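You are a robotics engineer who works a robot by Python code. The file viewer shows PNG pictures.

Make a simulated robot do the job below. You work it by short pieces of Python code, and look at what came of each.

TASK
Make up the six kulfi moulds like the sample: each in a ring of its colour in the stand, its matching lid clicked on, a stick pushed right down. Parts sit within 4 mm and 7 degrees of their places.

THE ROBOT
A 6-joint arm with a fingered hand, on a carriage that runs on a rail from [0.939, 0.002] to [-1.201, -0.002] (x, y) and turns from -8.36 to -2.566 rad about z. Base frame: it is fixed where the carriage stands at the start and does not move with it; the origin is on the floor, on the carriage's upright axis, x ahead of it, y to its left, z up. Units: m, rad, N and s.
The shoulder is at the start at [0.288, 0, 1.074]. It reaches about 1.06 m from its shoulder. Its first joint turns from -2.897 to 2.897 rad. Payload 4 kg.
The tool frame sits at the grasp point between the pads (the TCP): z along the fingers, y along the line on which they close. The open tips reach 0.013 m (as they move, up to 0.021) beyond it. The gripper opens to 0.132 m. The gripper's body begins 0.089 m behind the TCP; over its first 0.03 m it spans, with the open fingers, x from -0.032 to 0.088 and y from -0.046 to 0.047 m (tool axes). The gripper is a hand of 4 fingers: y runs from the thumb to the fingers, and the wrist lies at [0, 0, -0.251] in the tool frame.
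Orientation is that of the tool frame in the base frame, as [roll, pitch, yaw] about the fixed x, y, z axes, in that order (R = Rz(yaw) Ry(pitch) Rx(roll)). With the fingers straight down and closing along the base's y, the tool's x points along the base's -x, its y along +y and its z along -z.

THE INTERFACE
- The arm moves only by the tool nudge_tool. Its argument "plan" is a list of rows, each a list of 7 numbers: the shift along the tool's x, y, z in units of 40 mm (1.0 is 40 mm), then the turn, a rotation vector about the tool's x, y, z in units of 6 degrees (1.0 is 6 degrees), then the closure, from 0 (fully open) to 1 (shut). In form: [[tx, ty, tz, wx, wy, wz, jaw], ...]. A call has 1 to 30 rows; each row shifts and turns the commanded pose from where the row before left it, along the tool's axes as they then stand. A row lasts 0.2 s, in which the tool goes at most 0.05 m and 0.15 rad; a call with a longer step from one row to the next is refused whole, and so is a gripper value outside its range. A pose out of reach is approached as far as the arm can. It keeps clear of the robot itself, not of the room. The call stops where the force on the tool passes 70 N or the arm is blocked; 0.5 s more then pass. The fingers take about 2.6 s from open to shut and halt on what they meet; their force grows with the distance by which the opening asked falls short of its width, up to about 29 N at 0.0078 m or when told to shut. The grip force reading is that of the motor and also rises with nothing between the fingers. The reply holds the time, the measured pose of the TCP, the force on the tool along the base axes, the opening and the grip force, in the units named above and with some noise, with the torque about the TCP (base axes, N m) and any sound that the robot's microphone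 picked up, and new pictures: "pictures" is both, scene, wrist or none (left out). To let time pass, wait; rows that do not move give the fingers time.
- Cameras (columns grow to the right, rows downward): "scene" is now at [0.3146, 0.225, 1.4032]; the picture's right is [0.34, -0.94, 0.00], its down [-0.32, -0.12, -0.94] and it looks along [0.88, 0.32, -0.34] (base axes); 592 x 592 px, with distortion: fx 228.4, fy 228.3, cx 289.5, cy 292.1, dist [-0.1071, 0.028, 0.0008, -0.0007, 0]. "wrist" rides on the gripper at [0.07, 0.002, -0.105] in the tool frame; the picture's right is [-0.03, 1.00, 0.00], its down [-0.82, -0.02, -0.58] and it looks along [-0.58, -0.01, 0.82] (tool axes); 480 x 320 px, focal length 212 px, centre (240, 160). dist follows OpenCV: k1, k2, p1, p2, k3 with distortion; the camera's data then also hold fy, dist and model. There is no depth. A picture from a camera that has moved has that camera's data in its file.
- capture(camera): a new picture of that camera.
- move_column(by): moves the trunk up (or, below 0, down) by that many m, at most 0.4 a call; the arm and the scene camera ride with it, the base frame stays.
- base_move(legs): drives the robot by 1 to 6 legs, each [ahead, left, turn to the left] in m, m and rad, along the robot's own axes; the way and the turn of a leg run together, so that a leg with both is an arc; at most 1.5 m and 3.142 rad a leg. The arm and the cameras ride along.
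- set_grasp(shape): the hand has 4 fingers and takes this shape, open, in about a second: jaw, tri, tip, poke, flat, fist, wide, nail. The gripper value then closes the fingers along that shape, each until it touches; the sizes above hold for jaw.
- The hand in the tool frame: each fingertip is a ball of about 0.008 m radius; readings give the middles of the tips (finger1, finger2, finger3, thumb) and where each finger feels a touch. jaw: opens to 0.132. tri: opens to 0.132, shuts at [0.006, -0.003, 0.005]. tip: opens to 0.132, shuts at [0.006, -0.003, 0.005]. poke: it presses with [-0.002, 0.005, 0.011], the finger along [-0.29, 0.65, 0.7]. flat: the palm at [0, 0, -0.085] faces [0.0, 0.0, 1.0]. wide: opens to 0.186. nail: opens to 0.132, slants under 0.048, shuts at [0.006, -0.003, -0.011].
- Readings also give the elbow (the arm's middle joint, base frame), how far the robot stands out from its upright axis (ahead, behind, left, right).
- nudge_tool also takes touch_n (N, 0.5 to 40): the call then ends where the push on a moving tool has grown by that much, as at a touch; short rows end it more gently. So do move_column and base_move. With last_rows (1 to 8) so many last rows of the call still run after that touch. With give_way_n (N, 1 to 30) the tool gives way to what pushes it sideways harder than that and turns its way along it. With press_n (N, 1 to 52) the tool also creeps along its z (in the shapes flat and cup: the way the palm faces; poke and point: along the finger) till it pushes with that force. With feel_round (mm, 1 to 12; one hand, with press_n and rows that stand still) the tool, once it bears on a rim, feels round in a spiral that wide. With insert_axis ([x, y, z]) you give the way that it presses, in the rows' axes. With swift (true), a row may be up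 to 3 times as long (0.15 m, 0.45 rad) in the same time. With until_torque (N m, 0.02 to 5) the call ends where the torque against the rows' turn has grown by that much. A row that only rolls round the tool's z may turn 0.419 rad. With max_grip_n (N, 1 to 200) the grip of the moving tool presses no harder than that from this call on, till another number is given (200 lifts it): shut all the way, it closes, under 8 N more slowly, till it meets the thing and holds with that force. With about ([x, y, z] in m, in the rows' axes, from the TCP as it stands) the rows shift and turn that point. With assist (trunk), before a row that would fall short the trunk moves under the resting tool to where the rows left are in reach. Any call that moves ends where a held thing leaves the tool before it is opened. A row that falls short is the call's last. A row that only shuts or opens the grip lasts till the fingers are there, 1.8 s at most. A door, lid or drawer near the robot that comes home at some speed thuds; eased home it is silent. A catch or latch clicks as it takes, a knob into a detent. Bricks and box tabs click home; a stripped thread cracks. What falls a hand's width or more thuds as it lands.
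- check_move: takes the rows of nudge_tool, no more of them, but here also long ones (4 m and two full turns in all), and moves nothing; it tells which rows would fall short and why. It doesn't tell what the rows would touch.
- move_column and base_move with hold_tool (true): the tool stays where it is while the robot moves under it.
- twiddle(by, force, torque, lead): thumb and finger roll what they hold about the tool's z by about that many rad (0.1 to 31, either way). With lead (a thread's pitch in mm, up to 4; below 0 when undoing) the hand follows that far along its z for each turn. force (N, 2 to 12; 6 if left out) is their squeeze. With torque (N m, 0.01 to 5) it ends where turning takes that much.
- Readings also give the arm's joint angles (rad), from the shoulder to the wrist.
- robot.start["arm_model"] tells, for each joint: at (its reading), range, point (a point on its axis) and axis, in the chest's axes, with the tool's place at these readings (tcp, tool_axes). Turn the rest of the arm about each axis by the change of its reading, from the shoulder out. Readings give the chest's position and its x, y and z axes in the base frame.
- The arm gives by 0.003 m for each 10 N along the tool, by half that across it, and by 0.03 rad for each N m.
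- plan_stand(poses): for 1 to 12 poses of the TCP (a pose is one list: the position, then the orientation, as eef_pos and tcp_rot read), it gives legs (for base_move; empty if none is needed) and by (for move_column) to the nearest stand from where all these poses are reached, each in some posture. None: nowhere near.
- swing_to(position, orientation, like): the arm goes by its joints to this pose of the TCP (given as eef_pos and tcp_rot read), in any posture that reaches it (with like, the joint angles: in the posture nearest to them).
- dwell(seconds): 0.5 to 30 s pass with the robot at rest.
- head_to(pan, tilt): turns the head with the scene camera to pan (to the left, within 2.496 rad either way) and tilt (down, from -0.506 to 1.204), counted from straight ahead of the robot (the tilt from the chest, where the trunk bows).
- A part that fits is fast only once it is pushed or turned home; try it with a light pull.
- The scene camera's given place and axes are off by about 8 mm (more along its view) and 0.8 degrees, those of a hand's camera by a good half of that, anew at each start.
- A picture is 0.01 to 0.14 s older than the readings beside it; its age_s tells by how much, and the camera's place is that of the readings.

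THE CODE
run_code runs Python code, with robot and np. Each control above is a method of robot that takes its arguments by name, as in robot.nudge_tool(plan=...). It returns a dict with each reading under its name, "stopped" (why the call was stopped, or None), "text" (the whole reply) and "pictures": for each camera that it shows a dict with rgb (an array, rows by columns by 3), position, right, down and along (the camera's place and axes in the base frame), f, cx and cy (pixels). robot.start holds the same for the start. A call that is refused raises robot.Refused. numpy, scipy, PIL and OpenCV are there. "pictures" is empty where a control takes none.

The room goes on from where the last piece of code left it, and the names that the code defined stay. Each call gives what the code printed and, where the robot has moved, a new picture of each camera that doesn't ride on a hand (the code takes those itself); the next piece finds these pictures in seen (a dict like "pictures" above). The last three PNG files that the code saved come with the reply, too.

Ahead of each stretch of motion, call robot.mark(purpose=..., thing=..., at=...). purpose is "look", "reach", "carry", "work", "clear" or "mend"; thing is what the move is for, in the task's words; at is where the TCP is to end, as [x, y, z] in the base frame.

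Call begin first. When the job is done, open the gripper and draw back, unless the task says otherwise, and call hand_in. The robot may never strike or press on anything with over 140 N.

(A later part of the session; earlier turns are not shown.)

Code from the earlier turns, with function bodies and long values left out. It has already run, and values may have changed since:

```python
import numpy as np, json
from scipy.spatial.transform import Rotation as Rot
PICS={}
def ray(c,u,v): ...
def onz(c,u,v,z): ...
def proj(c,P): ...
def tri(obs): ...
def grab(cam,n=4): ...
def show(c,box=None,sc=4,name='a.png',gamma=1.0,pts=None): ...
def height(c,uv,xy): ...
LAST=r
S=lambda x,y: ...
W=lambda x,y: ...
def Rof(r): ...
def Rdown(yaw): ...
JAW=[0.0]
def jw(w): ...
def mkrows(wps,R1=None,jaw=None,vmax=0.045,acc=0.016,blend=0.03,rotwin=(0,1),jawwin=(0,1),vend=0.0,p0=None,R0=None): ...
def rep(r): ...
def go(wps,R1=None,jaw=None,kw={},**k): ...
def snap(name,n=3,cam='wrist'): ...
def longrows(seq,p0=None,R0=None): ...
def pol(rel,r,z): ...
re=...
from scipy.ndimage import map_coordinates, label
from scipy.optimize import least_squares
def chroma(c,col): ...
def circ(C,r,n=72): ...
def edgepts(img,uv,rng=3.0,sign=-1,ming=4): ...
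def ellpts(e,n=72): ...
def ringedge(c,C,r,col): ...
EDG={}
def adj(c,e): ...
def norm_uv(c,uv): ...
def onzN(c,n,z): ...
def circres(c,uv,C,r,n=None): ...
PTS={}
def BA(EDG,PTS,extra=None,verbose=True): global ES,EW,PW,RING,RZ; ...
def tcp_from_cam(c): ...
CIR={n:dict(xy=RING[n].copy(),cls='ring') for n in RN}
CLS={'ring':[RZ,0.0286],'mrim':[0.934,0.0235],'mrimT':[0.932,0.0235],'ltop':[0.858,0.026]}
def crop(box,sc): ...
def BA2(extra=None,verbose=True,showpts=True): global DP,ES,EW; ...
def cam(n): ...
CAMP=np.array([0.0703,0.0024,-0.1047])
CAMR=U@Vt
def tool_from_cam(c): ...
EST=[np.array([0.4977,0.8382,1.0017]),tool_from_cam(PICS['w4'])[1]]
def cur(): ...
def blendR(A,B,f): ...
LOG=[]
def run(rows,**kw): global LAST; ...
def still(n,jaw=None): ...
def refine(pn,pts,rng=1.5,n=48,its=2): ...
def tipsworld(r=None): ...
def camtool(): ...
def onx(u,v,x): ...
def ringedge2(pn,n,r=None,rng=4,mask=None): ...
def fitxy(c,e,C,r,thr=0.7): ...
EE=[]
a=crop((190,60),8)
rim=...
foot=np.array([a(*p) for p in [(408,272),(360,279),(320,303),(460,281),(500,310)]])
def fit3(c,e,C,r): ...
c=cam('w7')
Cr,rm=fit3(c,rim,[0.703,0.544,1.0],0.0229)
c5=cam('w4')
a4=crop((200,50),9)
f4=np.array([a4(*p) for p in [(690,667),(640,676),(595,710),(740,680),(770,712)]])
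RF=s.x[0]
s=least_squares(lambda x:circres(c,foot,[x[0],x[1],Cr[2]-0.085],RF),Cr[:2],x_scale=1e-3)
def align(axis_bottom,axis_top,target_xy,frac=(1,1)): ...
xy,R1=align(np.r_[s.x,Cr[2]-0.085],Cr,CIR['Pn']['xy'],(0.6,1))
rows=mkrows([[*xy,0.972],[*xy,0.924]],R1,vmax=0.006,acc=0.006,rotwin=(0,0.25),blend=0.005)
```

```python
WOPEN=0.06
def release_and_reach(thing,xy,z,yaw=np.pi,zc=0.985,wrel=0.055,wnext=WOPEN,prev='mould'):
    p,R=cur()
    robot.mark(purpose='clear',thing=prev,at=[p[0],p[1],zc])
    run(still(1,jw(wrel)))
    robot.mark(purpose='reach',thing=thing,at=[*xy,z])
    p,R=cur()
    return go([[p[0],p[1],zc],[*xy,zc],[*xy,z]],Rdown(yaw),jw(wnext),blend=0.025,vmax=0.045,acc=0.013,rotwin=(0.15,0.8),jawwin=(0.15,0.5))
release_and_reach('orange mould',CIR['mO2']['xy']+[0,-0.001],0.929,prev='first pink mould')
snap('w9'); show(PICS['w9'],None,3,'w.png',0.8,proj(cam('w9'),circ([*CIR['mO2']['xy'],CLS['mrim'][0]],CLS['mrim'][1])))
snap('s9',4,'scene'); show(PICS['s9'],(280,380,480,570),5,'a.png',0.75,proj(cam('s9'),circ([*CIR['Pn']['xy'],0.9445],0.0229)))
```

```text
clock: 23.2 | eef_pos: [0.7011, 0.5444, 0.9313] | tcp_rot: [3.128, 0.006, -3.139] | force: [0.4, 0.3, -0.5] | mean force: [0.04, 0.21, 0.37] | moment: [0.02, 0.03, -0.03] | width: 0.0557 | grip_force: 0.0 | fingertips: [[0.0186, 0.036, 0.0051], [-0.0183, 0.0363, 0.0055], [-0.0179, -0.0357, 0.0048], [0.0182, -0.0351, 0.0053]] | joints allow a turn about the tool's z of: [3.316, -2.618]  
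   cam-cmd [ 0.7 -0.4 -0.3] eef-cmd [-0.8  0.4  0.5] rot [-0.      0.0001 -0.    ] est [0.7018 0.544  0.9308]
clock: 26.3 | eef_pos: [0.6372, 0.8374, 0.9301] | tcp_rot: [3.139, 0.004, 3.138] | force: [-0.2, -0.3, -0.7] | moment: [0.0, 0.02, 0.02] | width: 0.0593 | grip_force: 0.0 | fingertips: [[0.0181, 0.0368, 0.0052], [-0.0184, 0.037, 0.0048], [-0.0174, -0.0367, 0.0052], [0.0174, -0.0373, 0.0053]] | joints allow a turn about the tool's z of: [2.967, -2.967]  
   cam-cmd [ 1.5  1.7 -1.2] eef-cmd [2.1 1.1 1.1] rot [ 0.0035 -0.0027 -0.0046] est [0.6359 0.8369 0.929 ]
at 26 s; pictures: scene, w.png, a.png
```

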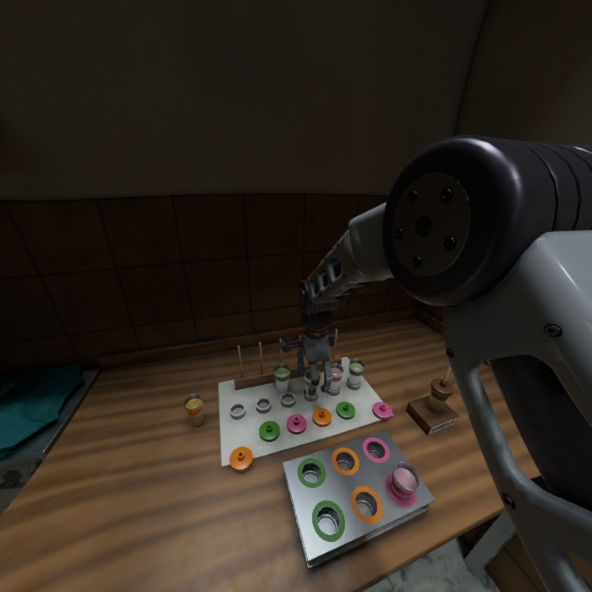

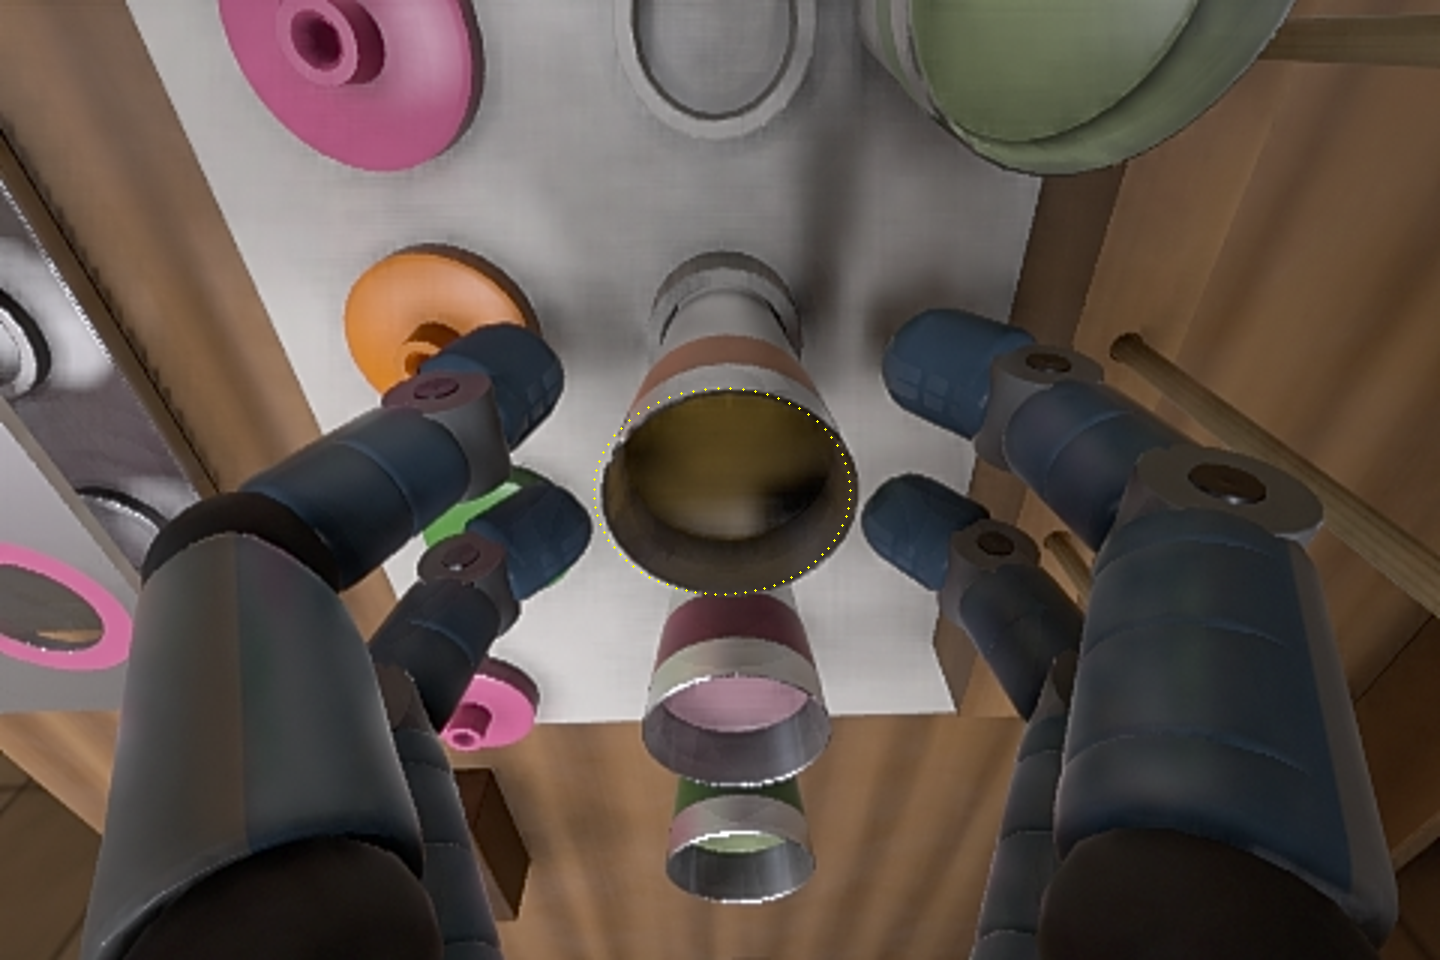

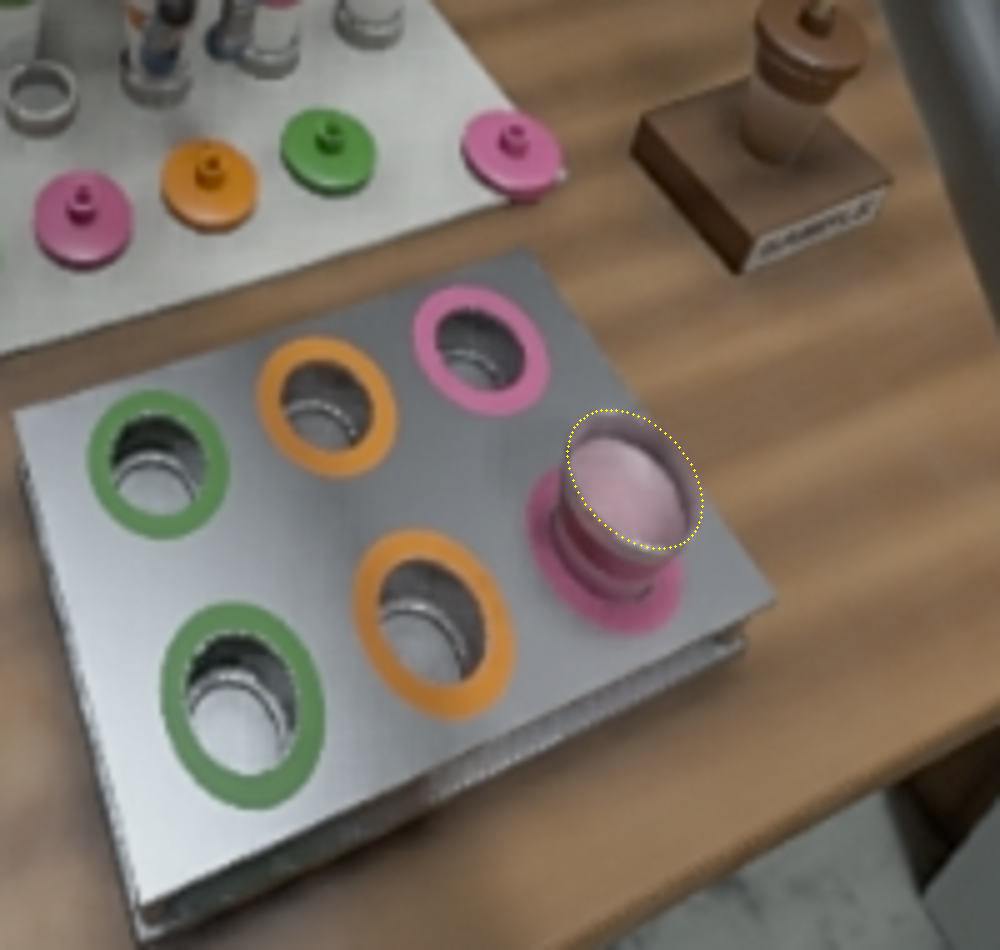

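```python
from scipy.ndimage import gaussian_filter
from scipy.optimize import minimize
def gradscore(c):
    a=np.sqrt(c['rgb'].astype(float))*8
    gx=np.stack([gaussian_filter(a[...,k],0.6,order=(0,1)) for k in range(3)],-1);gy=np.stack([gaussian_filter(a[...,k],0.6,order=(1,0)) for k in range(3)],-1)
    def sc(uv,closed=True,cap=12):
        T=np.gradient(uv,axis=0);N=np.c_[T[:,1],-T[:,0]];N/=np.linalg.norm(N,axis=1)[:,None]
        g=np.stack([map_coordinates(gx[...,k],[uv[:,1],uv[:,0]],order=1)*N[:,0]+map_coordinates(gy[...,k],[uv[:,1],uv[:,0]],order=1)*N[:,1] for k in range(3)],1)
        g=np.linalg.norm(g,axis=1);return np.mean(cap*np.tanh(g/cap))
    return sc
def arc(C,r,a0=0,a1=2*np.pi,n=90):
    t=np.linspace(a0,a1,n);return np.array(C)+r*np.c_[np.cos(t),np.sin(t),0*t]
def findcircle(c,C,r,rng=(0.004,0.004,0.0),a0=0,a1=2*np.pi,step=0.0005,n=90):
    sc=gradscore(c);C=np.array(C,float);best=[]
    ax=[np.arange(-q,q+1e-9,step) if q>0 else [0.] for q in rng]
    for dx in ax[0]:
        for dy in ax[1]:
            for dz in ax[2]: best.append((sc(proj(c,arc(C+[dx,dy,dz],r,a0,a1,n))),dx,dy,dz))
    b=max(best);m=np.array(rng)>0
    def f(x):
        d=np.zeros(3);d[m]=x*1e-3;return -sc(proj(c,arc(C+d,r,a0,a1,n)))
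    x0=np.array(b[1:])[m]*1e3
    s=minimize(f,x0,method='Nelder-Mead',options=dict(xatol=0.02,fatol=0.002,initial_simplex=np.vstack([x0,x0+0.3*np.eye(len(x0))])))
    d=np.zeros(3);d[m]=s.x*1e-3;return C+d,-s.fun
def held_mould(pn,ring):
    c=cam(pn);p,R=tool_from_cam(PICS[pn])
    Cr,s1=findcircle(c,p+R@[0,0.001,-0.013],0.0227,(0.003,0.003,0.002),step=0.001)
    ang=np.arctan2(R[1,0],R[0,0])
    Cf,s2=findcircle(c,Cr-[0,0,0.085],RF,(0.005,0.005,0),ang-1.1,ang+1.1,n=40)
    Rg,s3=findcircle(c,[*CIR[ring]['xy'],CLS['ring'][0]],CLS['ring'][1],(0.003,0.003,0),ang-1.5,ang+1.5)
    print('rim',Cr,'foot',Cf,'ring',Rg,'model',CIR[ring]['xy'],'tcp',p,np.round([s1,s2,s3],1))
    show(PICS[pn],(170,50,320,215),6,'w.png',0.8,np.vstack([proj(c,arc(Cr,0.0227)),proj(c,arc(Cf,RF,ang-1.1,ang+1.1,15)),proj(c,arc(Rg,CLS['ring'][1],ang-1.5,ang+1.5,30))]))
    return Cr,Cf,Rg
def grip_carry(thing,ring,zc=1.0,via=[],yaw=np.pi,pn='wx'):
    run(still(1,1.0),max_grip_n=9)
    assert 0.012<LAST['width']<0.032
    xy=CIR[ring]['xy']+[0,-0.001]
    robot.mark(purpose='carry',thing=thing,at=[*xy,0.931])
    p,_=cur()
    go([[p[0],p[1],zc]]+via+[[*xy,zc]]+([[*xy,0.99]] if zc>1.015 else []),Rdown(yaw),vmax=0.04,acc=0.011,blend=0.035,rotwin=(0.25,0.85))
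    snap(pn);return held_mould(pn,ring)
HM=grip_carry('orange mould','On',0.995,pn='w10')
```

```text
clock: 28.4 | eef_pos: [0.6372, 0.8374, 0.9296] | tcp_rot: [3.139, 0.004, 3.138] | force: [0.0, 0.1, 0.3] | mean force: [0.03, 0.08, 0.16] | moment: [-0.02, 0.0, 0.03] | width: 0.0243 | grip_force: 4.9 | fingertips: [[0.018, 0.0207, 0.0048], [-0.0186, 0.0216, 0.0046], [-0.0186, -0.018, 0.005], [0.0178, -0.018, 0.005]] | touch: [[0.0142, 0.0162, 0.0045], [-0.0133, 0.0164, 0.0046], [-0.014, -0.0127, 0.0043], [0.0123, -0.0143, 0.0048]] | joints allow a turn about the tool's z of: [2.967, -2.967]  
   cam-cmd [ 0.8  1.1 -1.7] eef-cmd [1.3 0.5 0.6] rot [ 0.0021 -0.0016 -0.0028] est [0.6363 0.8372 0.9288]
clock: 31.5 | eef_pos: [0.6273, 0.5431, 0.9946] | tcp_rot: [3.138, 0.004, 3.138] | force: [-0.2, -0.2, -1.4] | moment: [-0.01, 0.01, 0.01] | width: 0.0218 | grip_force: 8.9 | fingertips: [[0.0177, 0.0196, 0.0047], [-0.0177, 0.0189, 0.005], [-0.0184, -0.0163, 0.0041], [0.0192, -0.0158, 0.0048]] | touch: [[0.016, 0.0149, 0.0037], [-0.0144, 0.0158, 0.004], [-0.0154, -0.0127, 0.0043], [0.0147, -0.0116, 0.0041]] | joints allow a turn about the tool's z of: [2.967, -2.793]  
   cam-cmd [ 0.8 -2.5 -2.6] eef-cmd [-0.3 -0.2 -0.4] rot [ 0.0036 -0.0033 -0.0044] est [0.6277 0.5427 0.9944]
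rim [0.6286 0.5425 1.0071] foot [0.6274 0.541  0.9221] ring [0.6286 0.5438 0.8956] model [0.6276 0.5443] tcp [0.6284 0.5408 0.9924] [ 8.9 10.8 11.1]
at 31 s; pictures: scene, w.png
```

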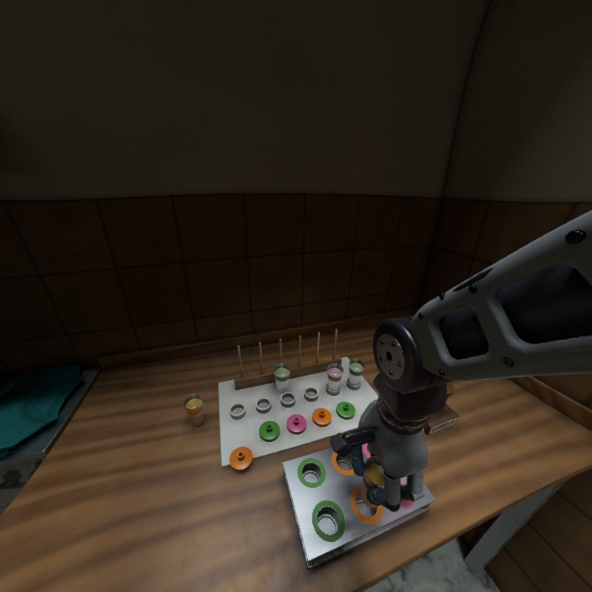

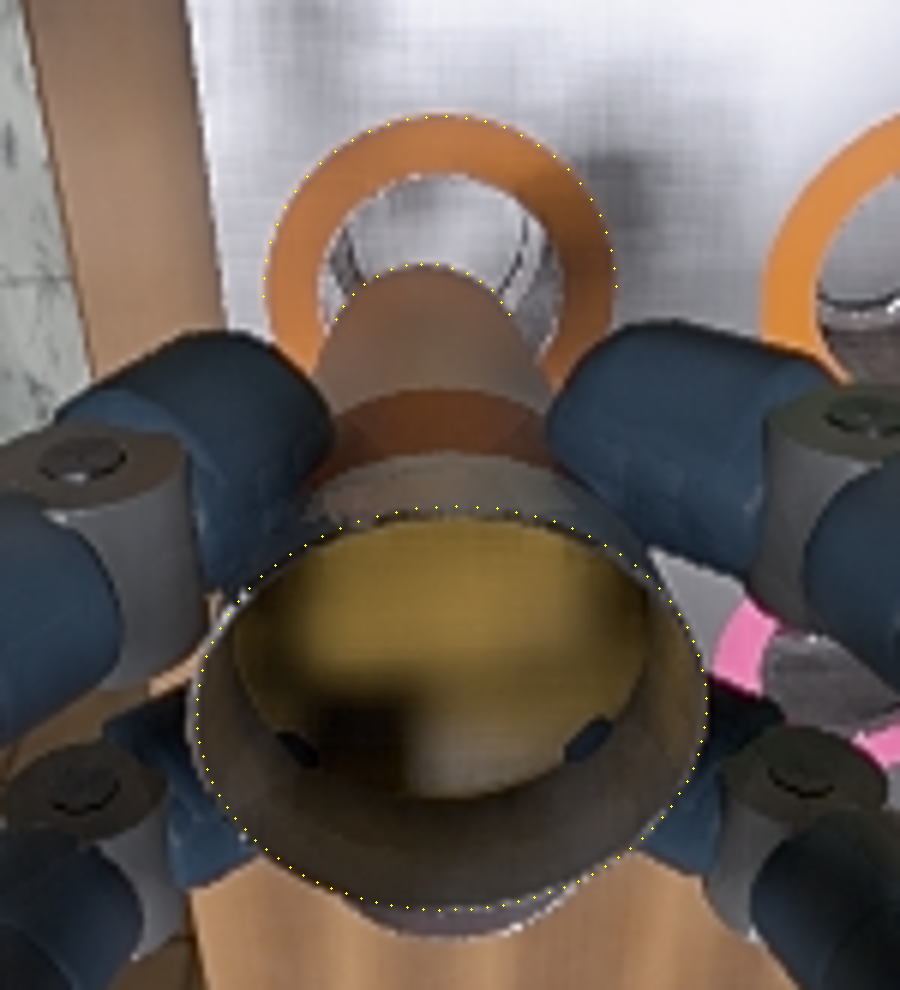

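```python
def snap(name,n=3,cam='wrist'):
    c=grab(cam,n); c['tcp']=cur(); PICS[name]=c
    if cam=='wrist':
        c['raw']={k:c[k] for k in('position','right','down','along')}
        p,R=cur();c['position']=p+R@CAMP;c['right'],c['down'],c['along']=(R@CAMR).T
    return c
def lower(HM):
    Cr,Cf,Rg=HM
    xy,R1=align(Cf,Cr,Rg[:2],(0.6,1))
    z=cur()[0][2]
    rows=mkrows([[*xy,z-0.018],[*xy,0.922]],R1,vmax=0.006,acc=0.006,rotwin=(0,0.25),blend=0.005)
    r=run(rows,touch_n=3);print('rim z',Cr[2]-z+cur()[0][2]);return r
snap('w10');HM=held_mould('w10','On')
lower(HM)
```

```text
rim [0.6279 0.5445 1.0091] foot [0.6266 0.5428 0.9241] ring [0.6281 0.5456 0.8956] model [0.6276 0.5443] tcp [0.6277 0.5427 0.9944] [ 8.8 10.8 11.1]
clock: 35.0 | eef_pos: [0.6265, 0.5446, 0.9294] | tcp_rot: [3.121, 0.008, 3.141] | force: [-0.3, 0.8, 0.0] | moment: [-0.01, 0.0, 0.02] | width: 0.0224 | grip_force: 9.5 | fingertips: [[0.0176, 0.0182, 0.0043], [-0.0187, 0.019, 0.004], [-0.0184, -0.0163, 0.0041], [0.0184, -0.0167, 0.0039]] | touch: [[0.0153, 0.0146, 0.0043], [-0.0145, 0.0149, 0.0037], [-0.0151, -0.0134, 0.0032], [0.0148, -0.0129, 0.0042]] | joints allow a turn about the tool's z of: [2.967, -2.967] | stopped in row 14: the force on the tool changed by as much as was asked; the commanded pose now lies on the row's line, as far along as the tool got | STOPPED: stopped in row 14: the force on the tool changed by as much as was asked; the commanded pose now lies on the row's line, as far along as the tool got
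   cam-cmd [0.8 0.9 6.9] eef-cmd [-1.8  0.4  7.4] rot [0.0003 0.003  0.0022] est [0.6278 0.5449 0.9291]
rim z 0.9438046988955064
at 35 s; pictures: scene, w.png
```

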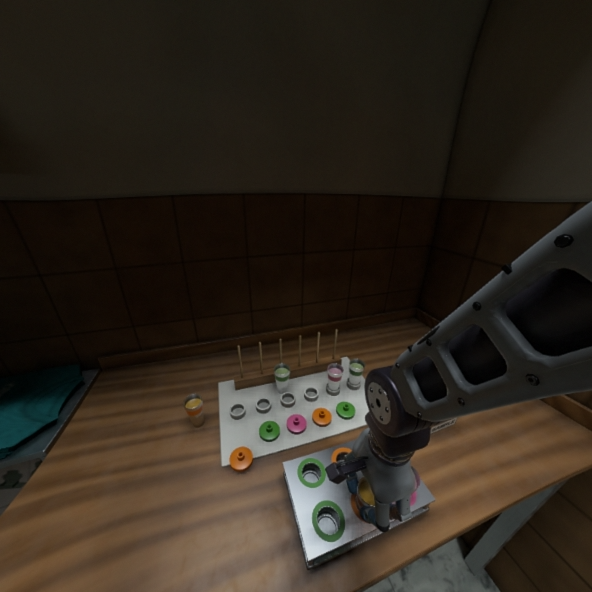

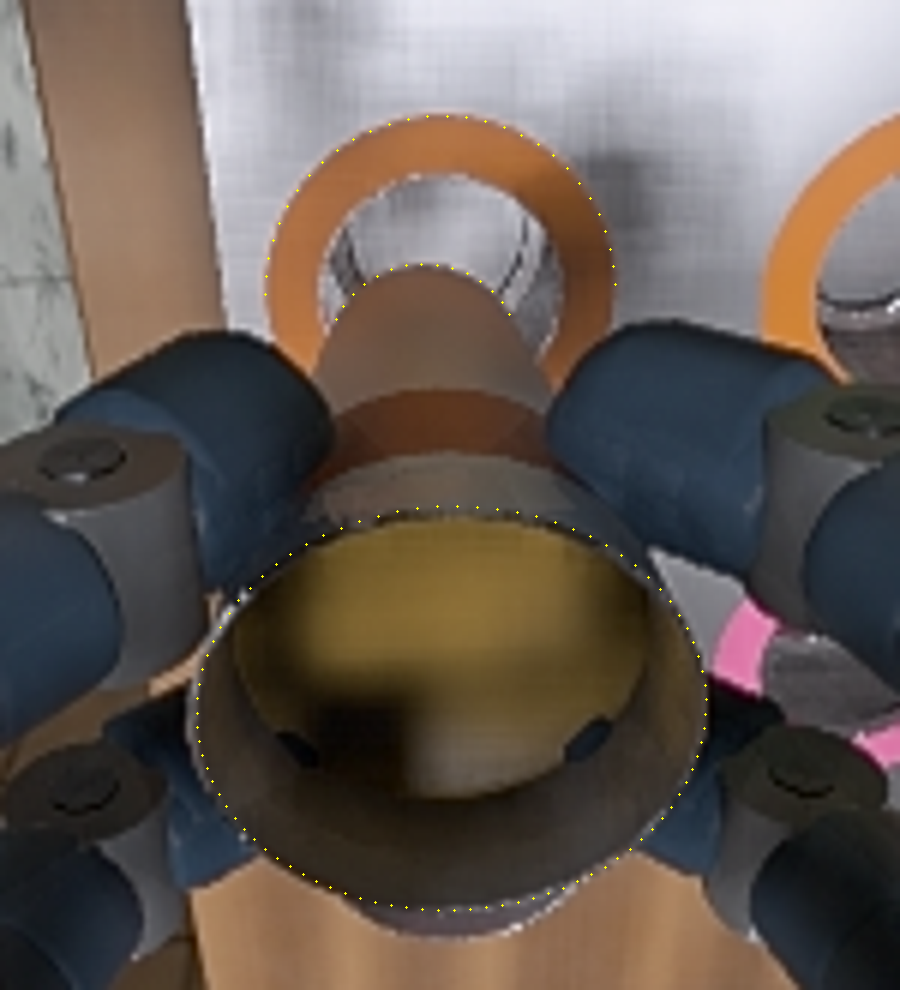

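```python
def run(rows,**kw):
    global LAST
    assert len(rows)<=30,len(rows)
    p,R=cur();PP=[p];RR=[R]
    for w in rows:
        p=p+R@np.array(w[:3])*0.04;R=R@Rot.from_rotvec(np.array(w[3:6])*np.radians(6)).as_matrix();PP.append(p);RR.append(R)
    r=robot.nudge_tool(plan=rows,pictures='wrist',**kw); LAST=r; JAW[0]=rows[-1][6]; rep(r)
    pc,Rc=tool_from_cam(r['pictures']['wrist']);pe,Re=np.array(r['eef_pos']),Rof(r)
    pm=(pc+pe)/2;Rm=blendR(Rc,Re,0.5);f=0.35
    m=re.search(r'stopped in row (\d+)',r['stopped'] or '')
    if m and 'last_rows' not in kw:
        i=int(m.group(1));JAW[0]=rows[i-1][6];best=None
        for j in range(max(1,i-3),i+1):
            d=PP[j]-PP[j-1];t=np.clip((pm-PP[j-1])@d/max(d@d,1e-12),0,1);q=PP[j-1]+t*d
            if best is None or np.linalg.norm(q-pm)<best[0]:best=(np.linalg.norm(q-pm),q,blendR(RR[j-1],RR[j],t))
        p,R=best[1:]
    elif r['stopped']:f=1
    if 'press_n' in kw:p=p+R[:,2]*((pm-p)@R[:,2])
    if np.linalg.norm(pm-p)>0.004 or any(k in kw for k in('give_way_n','feel_round')):f=1
    if np.linalg.norm(PP[-1]-PP[0])<1e-5 and f<1:f=0.1
    EST[0]=p+(pm-p)*f;EST[1]=blendR(R,Rm,f)
    print('   cam-cmd',np.round((pc-p)*1e3,1),'eef-cmd',np.round((pe-p)*1e3,1),'rot',np.round(Rot.from_matrix(Rm@R.T).as_rotvec(),4),'est',EST[0])
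    LOG.append((p,R,pc,Rc,pe,Re,r['text']))
    return r
def rep(r):
    skip=('joint angles','elbow','trunk','robot x','stands out','chest','head pan','shape','joints allow','stopped in')
    print(' | '.join(l for l in r['text'].split('\n') if not l.startswith(skip)), '| STOPPED:' if r['stopped'] else '', (r['stopped'] or '').split('; the commanded')[0])
def check_mould(pn,n):
    snap(pn);c=cam(pn);C,s_=findcircle(c,[*CIR[n]['xy'],CLS['mrim'][0]],0.0227,(0.004,0.004,0),step=0.001)
    p,R=cur();print('rim in tool',R.T@(C-p),s_)
    show(PICS[pn],None,2,'w.png',0.8,proj(c,arc(C,0.0227)));return R.T@(C-p)
release_and_reach('green mould',CIR['mG2']['xy']+[0,-0.001],0.929,prev='orange mould')
d=check_mould('w11','mG2')
```

```text
clock: 36.5 | eef_pos: [0.6264, 0.5446, 0.9296] | tcp_rot: [3.121, 0.008, 3.141] | force: [-0.2, 0.0, 0.0] | mean force: [0.21, 0.15, -0.05] | moment: [-0.01, -0.01, 0.01] | width: 0.0553 | grip_force: 0.1 | fingertips: [[0.018, 0.0352, 0.0048], [-0.0182, 0.0361, 0.0045], [-0.0182, -0.0349, 0.0048], [0.019, -0.0353, 0.0053]]  
   cam-cmd [ 1.3  0.3 -0.1] eef-cmd [-1.4 -0.3  0.5] rot [0.     0.0001 0.    ] est [0.6278 0.5449 0.9292]
clock: 39.5 | eef_pos: [0.7757, 0.8359, 0.9301] | tcp_rot: [-3.141, 0.003, -3.141] | force: [0.8, -0.7, -0.1] | moment: [0.0, -0.02, 0.0] | width: 0.0596 | grip_force: 0.0 | fingertips: [[0.018, 0.0364, 0.0048], [-0.018, 0.0383, 0.0053], [-0.0182, -0.0365, 0.0048], [0.0195, -0.0384, 0.0051]]  
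   cam-cmd [1.3 0.7 1.8] eef-cmd [ 1.1 -0.8  1.1] rot [-0.0004 -0.0032  0.0011] est [0.7751 0.8367 0.9295]
rim in tool [-0.0005  0.0024 -0.0114] 9.576579342180473
at 39 s; pictures: scene, w.png
```

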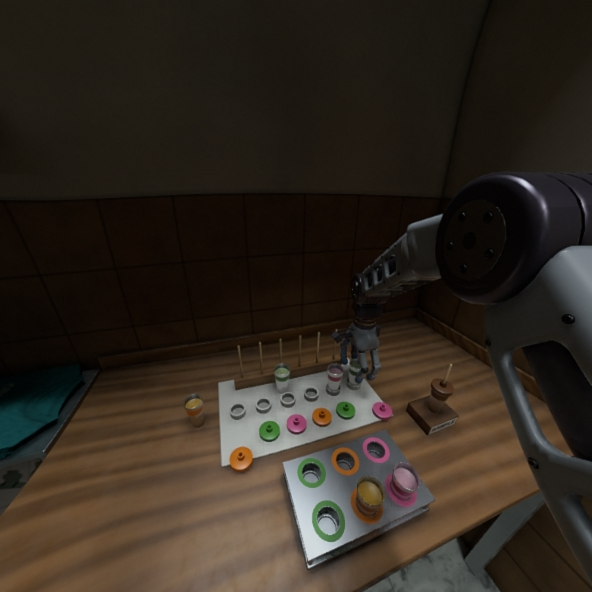

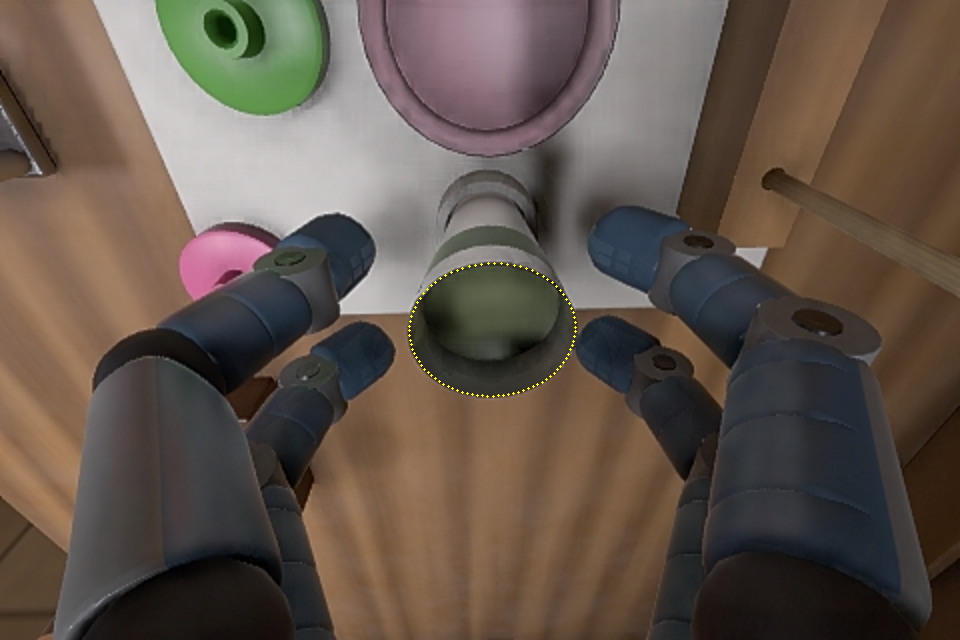

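```python
HM=grip_carry('green mould','Gn',0.997,via=[[0.755,0.775,1.0],[0.57,0.60,1.0]],pn='w12')
```

```text
clock: 41.6 | eef_pos: [0.7755, 0.8356, 0.93] | tcp_rot: [-3.141, 0.003, -3.141] | force: [-0.5, -0.5, -0.2] | mean force: [0.07, -0.02, 0.01] | moment: [0.01, 0.0, 0.02] | width: 0.0241 | grip_force: 6.8 | fingertips: [[0.018, 0.0188, 0.005], [-0.0176, 0.0191, 0.0057], [-0.018, -0.0194, 0.0051], [0.0197, -0.0183, 0.0056]] | touch: [[0.014, 0.0153, 0.0039], [-0.0148, 0.015, 0.0034], [-0.0141, -0.0151, 0.0037], [0.0143, -0.0144, 0.0043]]  
   cam-cmd [0.7 0.5 1.2] eef-cmd [ 0.4 -1.1  0.5] rot [-0.0002 -0.0021  0.0007] est [0.7751 0.8367 0.9296]
clock: 44.9 | eef_pos: [0.5523, 0.5434, 0.9986] | tcp_rot: [3.14, 0.003, -3.141] | force: [-0.7, 0.1, 0.3] | moment: [0.05, -0.01, 0.01] | width: 0.0239 | grip_force: 8.9 | fingertips: [[0.0181, 0.0181, 0.0046], [-0.0175, 0.0192, 0.0042], [-0.0171, -0.0174, 0.0044], [0.0186, -0.0167, 0.0041]] | touch: [[0.0149, 0.0136, 0.004], [-0.0148, 0.0155, 0.003], [-0.0148, -0.0144, 0.004], [0.015, -0.0135, 0.0042]]  
   cam-cmd [ 0.4 -0.6 -0.7] eef-cmd [-0.3 -0.   1.6] rot [ 0.0025 -0.0023  0.001 ] est [0.5526 0.5433 0.9972]
rim [0.5518 0.5434 1.0113] foot [0.5522 0.545  0.9263] ring [0.5526 0.5452 0.8956] model [0.5526 0.5444] tcp [0.5526 0.5433 0.9972] [ 9.1 10.7 11.7]
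at 45 s; pictures: scene, w.png
```

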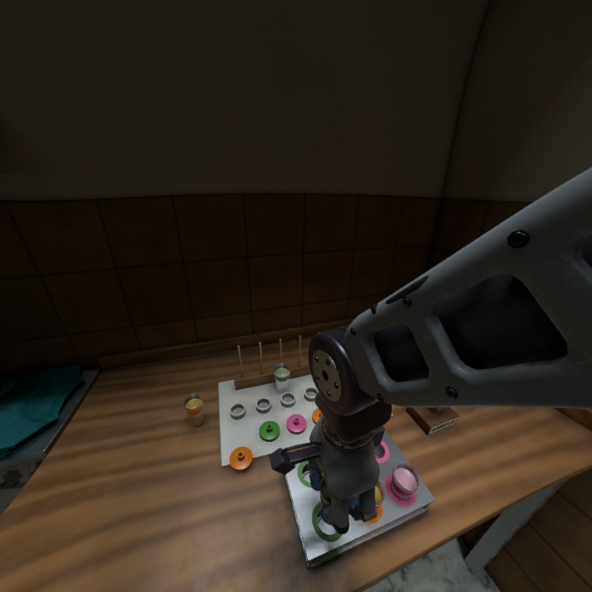

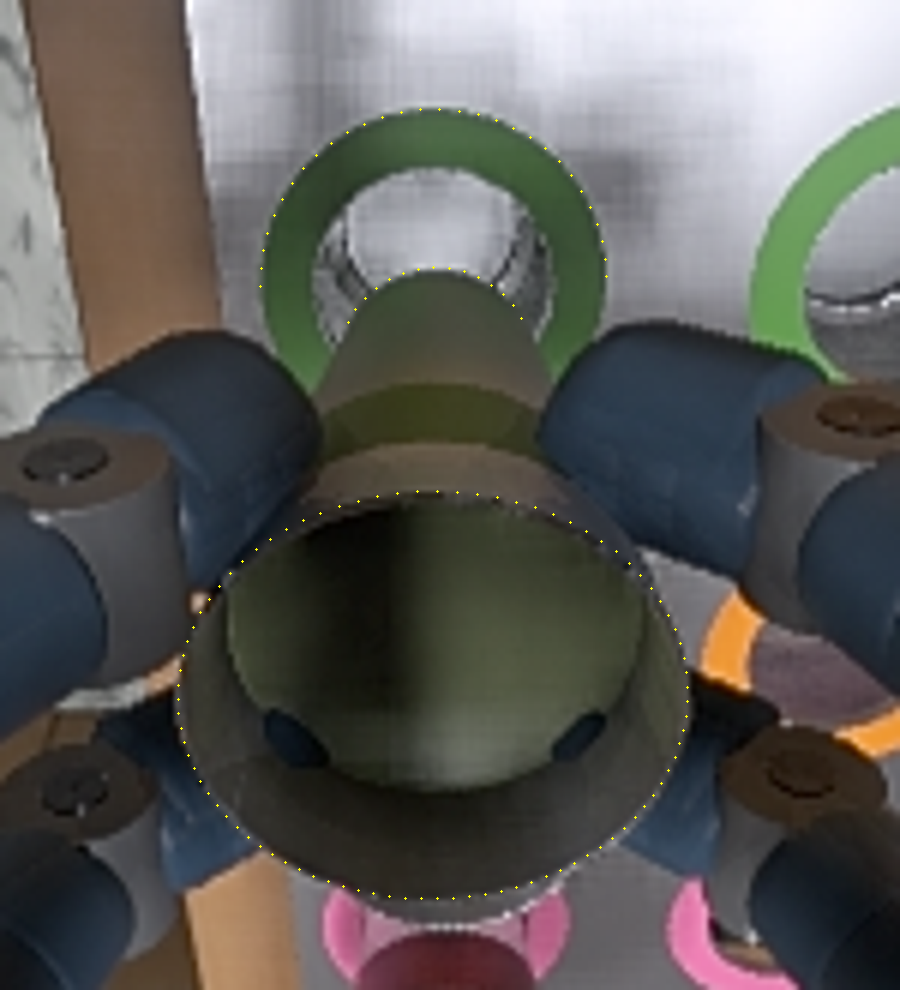

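```python
def lower(HM):
    Cr,Cf,Rg=HM
    xy,R1=align(Cf,Cr,Rg[:2],(0.6,1))
    z=cur()[0][2]
    rows=mkrows([[*xy,z-0.018],[*xy,0.922]],R1,vmax=0.006,acc=0.006,rotwin=(0,0.25),blend=0.005)
    r=run(rows,touch_n=3);zr=Cr[2]-z+cur()[0][2];print('rim z',zr)
    assert r['stopped'] and abs(zr-0.9443)<0.002
lower(HM)
release_and_reach('second pink mould',CIR['mP2']['xy']+[0,0.0],0.929,prev='green mould')
d=check_mould('w13','mP2')
```

```text
clock: 48.5 | eef_pos: [0.5524, 0.545, 0.9312] | tcp_rot: [-3.124, -0.001, -3.142] | force: [0.5, -0.3, 0.5] | moment: [-0.03, 0.01, 0.01] | width: 0.0233 | grip_force: 9.4 | fingertips: [[0.0181, 0.0181, 0.0046], [-0.0175, 0.0192, 0.0042], [-0.0171, -0.0174, 0.0044], [0.0186, -0.0167, 0.0041]] | touch: [[0.0151, 0.0144, 0.0043], [-0.0145, 0.0148, 0.0039], [-0.0153, -0.0144, 0.0039], [0.0151, -0.013, 0.0046]] | STOPPED: stopped in row 14: the force on the tool changed by as much as was asked
   cam-cmd [-1.1 -1.8 -0.8] eef-cmd [-0.9  0.2  0.8] rot [ 0.0008 -0.0003  0.0007] est [0.5529 0.5445 0.9304]
rim z 0.9444648874729604
clock: 50.0 | eef_pos: [0.5524, 0.545, 0.9314] | tcp_rot: [-3.124, -0.001, -3.142] | force: [0.4, 0.3, 0.6] | mean force: [0.07, -0.18, 0.11] | moment: [0.0, 0.0, 0.02] | width: 0.0556 | grip_force: 0.1 | fingertips: [[0.0181, 0.0348, 0.0045], [-0.0182, 0.036, 0.0049], [-0.0185, -0.0355, 0.0049], [0.018, -0.0349, 0.0049]]  
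   cam-cmd [-0.7 -1.4 -0.5] eef-cmd [-0.5  0.5  1. ] rot [ 0.0006 -0.0002  0.0005] est [0.5529 0.5445 0.9304]
clock: 53.1 | eef_pos: [0.7049, 0.8382, 0.929] | tcp_rot: [-3.141, -0.003, -3.14] | force: [-0.7, -0.3, 0.6] | moment: [-0.01, 0.01, 0.01] | width: 0.0598 | grip_force: 0.1 | fingertips: [[0.0175, 0.0382, 0.0048], [-0.018, 0.0381, 0.0063], [-0.0183, -0.0379, 0.0055], [0.0178, -0.0379, 0.0053]]  
   cam-cmd [ 0.9  0.9 -1.4] eef-cmd [-0.3  0.9  0. ] rot [-0.0008  0.0024  0.0016] est [0.7053 0.8376 0.9288]
rim in tool [-0.0009  0.0011 -0.0122] 9.196354585083034
at 53 s; pictures: scene, w.png
```

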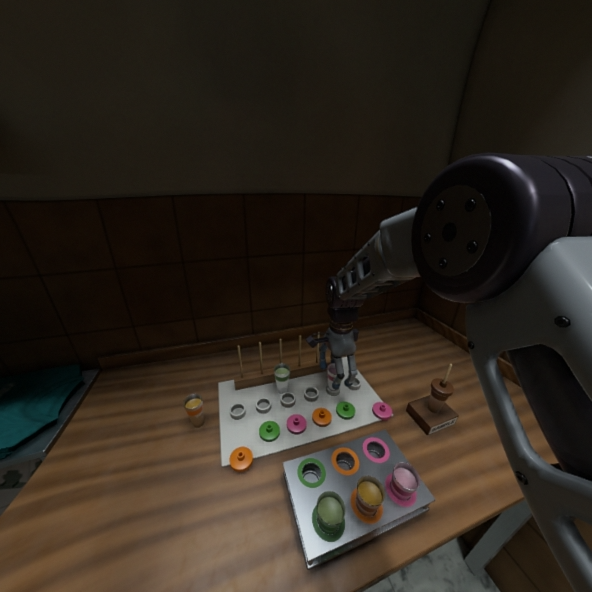

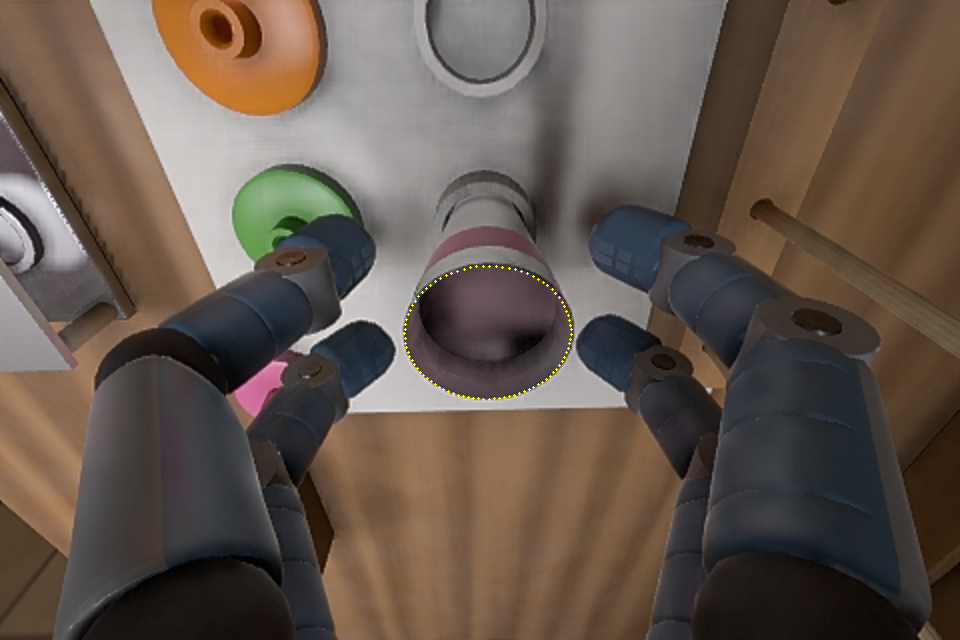

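```python
HM=grip_carry('second pink mould','Pf',0.995,pn='w14')
```

```text
clock: 55.2 | eef_pos: [0.7047, 0.8386, 0.9291] | tcp_rot: [-3.141, -0.003, -3.14] | force: [-0.5, 0.0, -1.0] | mean force: [-0.07, -0.08, 0.19] | moment: [0.0, 0.03, 0.0] | width: 0.0229 | grip_force: 6.2 | fingertips: [[0.0179, 0.019, 0.005], [-0.0181, 0.0178, 0.0047], [-0.018, -0.0181, 0.0054], [0.019, -0.0186, 0.0055]] | touch: [[0.0141, 0.0148, 0.0034], [-0.0145, 0.014, 0.0037], [-0.0143, -0.014, 0.0049], [0.0142, -0.0144, 0.0048]]  
   cam-cmd [ 0.7 -0.4 -0.2] eef-cmd [-0.6  1.   0.3] rot [-0.0008  0.0022  0.001 ] est [0.7053 0.8376 0.9288]
clock: 57.8 | eef_pos: [0.7026, 0.623, 0.9959] | tcp_rot: [3.14, -0.003, -3.14] | force: [0.5, 0.8, -1.7] | moment: [-0.04, 0.05, 0.03] | width: 0.0227 | grip_force: 8.9 | fingertips: [[0.018, 0.0186, 0.0038], [-0.0181, 0.0178, 0.0047], [-0.018, -0.017, 0.0049], [0.0179, -0.0179, 0.0051]] | touch: [[0.0151, 0.0143, 0.004], [-0.0149, 0.014, 0.0039], [-0.0153, -0.0132, 0.0038], [0.0147, -0.0138, 0.0042]]  
   cam-cmd [ 1.5 -0.2  0.7] eef-cmd [-0.3 -0.3  0.9] rot [0.0014 0.0022 0.0019] est [0.7031 0.6232 0.9953]
rim [0.7031 0.6243 1.0096] foot [0.7027 0.6236 0.9246] ring [0.7027 0.6256 0.8956] model [0.7029 0.6243] tcp [0.7031 0.6232 0.9953] [ 9.2 10.1  9.1]
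at 58 s; pictures: scene, w.png
```

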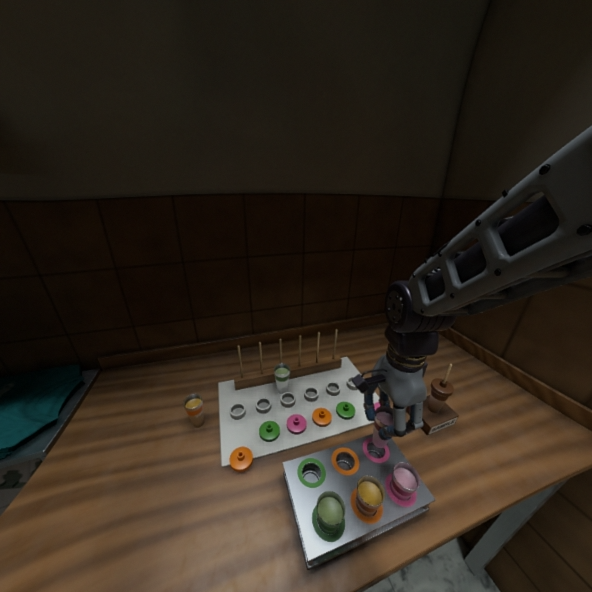

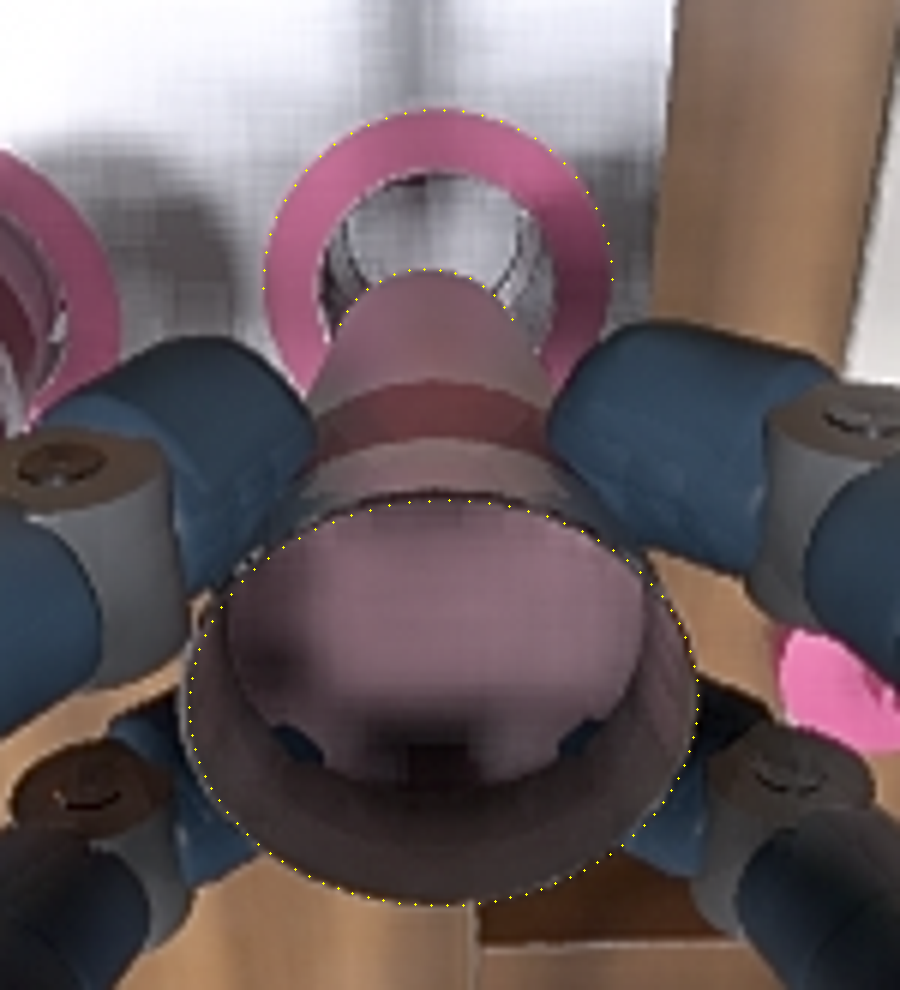

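```python
lower(HM)
p,R=cur()
robot.mark(purpose='clear',thing='second pink mould',at=[p[0],p[1],0.985])
run(still(1,jw(0.046)))
xy=PW['mO1'][:2]
robot.mark(purpose='reach',thing='second orange mould',at=[*xy,0.927])
p,R=cur()
rows=mkrows([[p[0],p[1],0.988],[0.45,0.79,0.99],[*xy,0.985],[*xy,0.972]],Rdown(np.pi),jw(0.066),blend=[0.025,0.1,0.012],acc=0.013,rotwin=(0.15,0.8),jawwin=(0.15,0.5))
t=robot.check_move(plan=rows)['text'].split('\n')[0];print(t)
assert t.startswith('every')
run(rows)
snap('w15');c=cam('w15');C,s_=findcircle(c,[*xy,0.939],0.0227,(0.008,0.008,0),step=0.001);C,s_=findcircle(c,C,0.0227,(0.002,0.002,0.004),step=0.001);print(C,s_)
show(PICS['w15'],None,3,'w.png',0.8,proj(c,arc(C,0.0227)))
```

```text
clock: 61.4 | eef_pos: [0.7026, 0.6252, 0.929] | tcp_rot: [3.136, 0.002, -3.141] | force: [-0.4, 0.3, -0.2] | moment: [0.04, 0.01, -0.04] | width: 0.0225 | grip_force: 8.6 | fingertips: [[0.018, 0.0186, 0.0038], [-0.0181, 0.0178, 0.0047], [-0.018, -0.017, 0.0049], [0.0181, -0.0178, 0.0042]] | touch: [[0.0152, 0.0159, 0.0038], [-0.0151, 0.0141, 0.0037], [-0.0156, -0.0129, 0.0045], [0.0156, -0.0143, 0.0034]] | STOPPED: stopped in row 14: the force on the tool changed by as much as was asked
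   cam-cmd [-0.4  0.2 -0.2] eef-cmd [-0.3  0.5  0.2] rot [-0.0017  0.0001  0.0005] est [0.7028 0.6248 0.9288]
rim z 0.9430783129746761
clock: 62.8 | eef_pos: [0.7026, 0.6252, 0.9292] | tcp_rot: [3.136, 0.002, -3.141] | force: [-0.7, 0.0, 0.0] | mean force: [-0.13, 0.01, 0.14] | moment: [0.0, 0.0, 0.03] | width: 0.047 | grip_force: 0.0 | fingertips: [[0.0175, 0.0321, 0.0046], [-0.0181, 0.0313, 0.0045], [-0.0176, -0.0309, 0.0056], [0.0185, -0.0308, 0.005]]  
   cam-cmd [-0.2  0.1 -0.1] eef-cmd [-0.2  0.4  0.4] rot [-0.001  -0.      0.0003] est [0.7028 0.6248 0.9288]
every row is in reach
clock: 66.3 | eef_pos: [0.3227, 0.8376, 0.9706] | tcp_rot: [-3.14, 0.004, 3.135] | force: [0.8, 0.7, -0.5] | moment: [-0.01, 0.0, 0.02] | width: 0.0657 | grip_force: 0.0 | fingertips: [[0.0185, 0.0411, 0.0047], [-0.0181, 0.0408, 0.0053], [-0.0185, -0.0411, 0.0059], [0.0179, -0.0403, 0.0055]]  
   cam-cmd [ 0.7  1.4 -0.2] eef-cmd [ 0.   0.1 -1.4] rot [-0.0008 -0.0027 -0.0068] est [0.3228 0.8378 0.9717]
[0.3204 0.8364 0.9369] 7.874561132188546
at 66 s; pictures: scene, w.png
```

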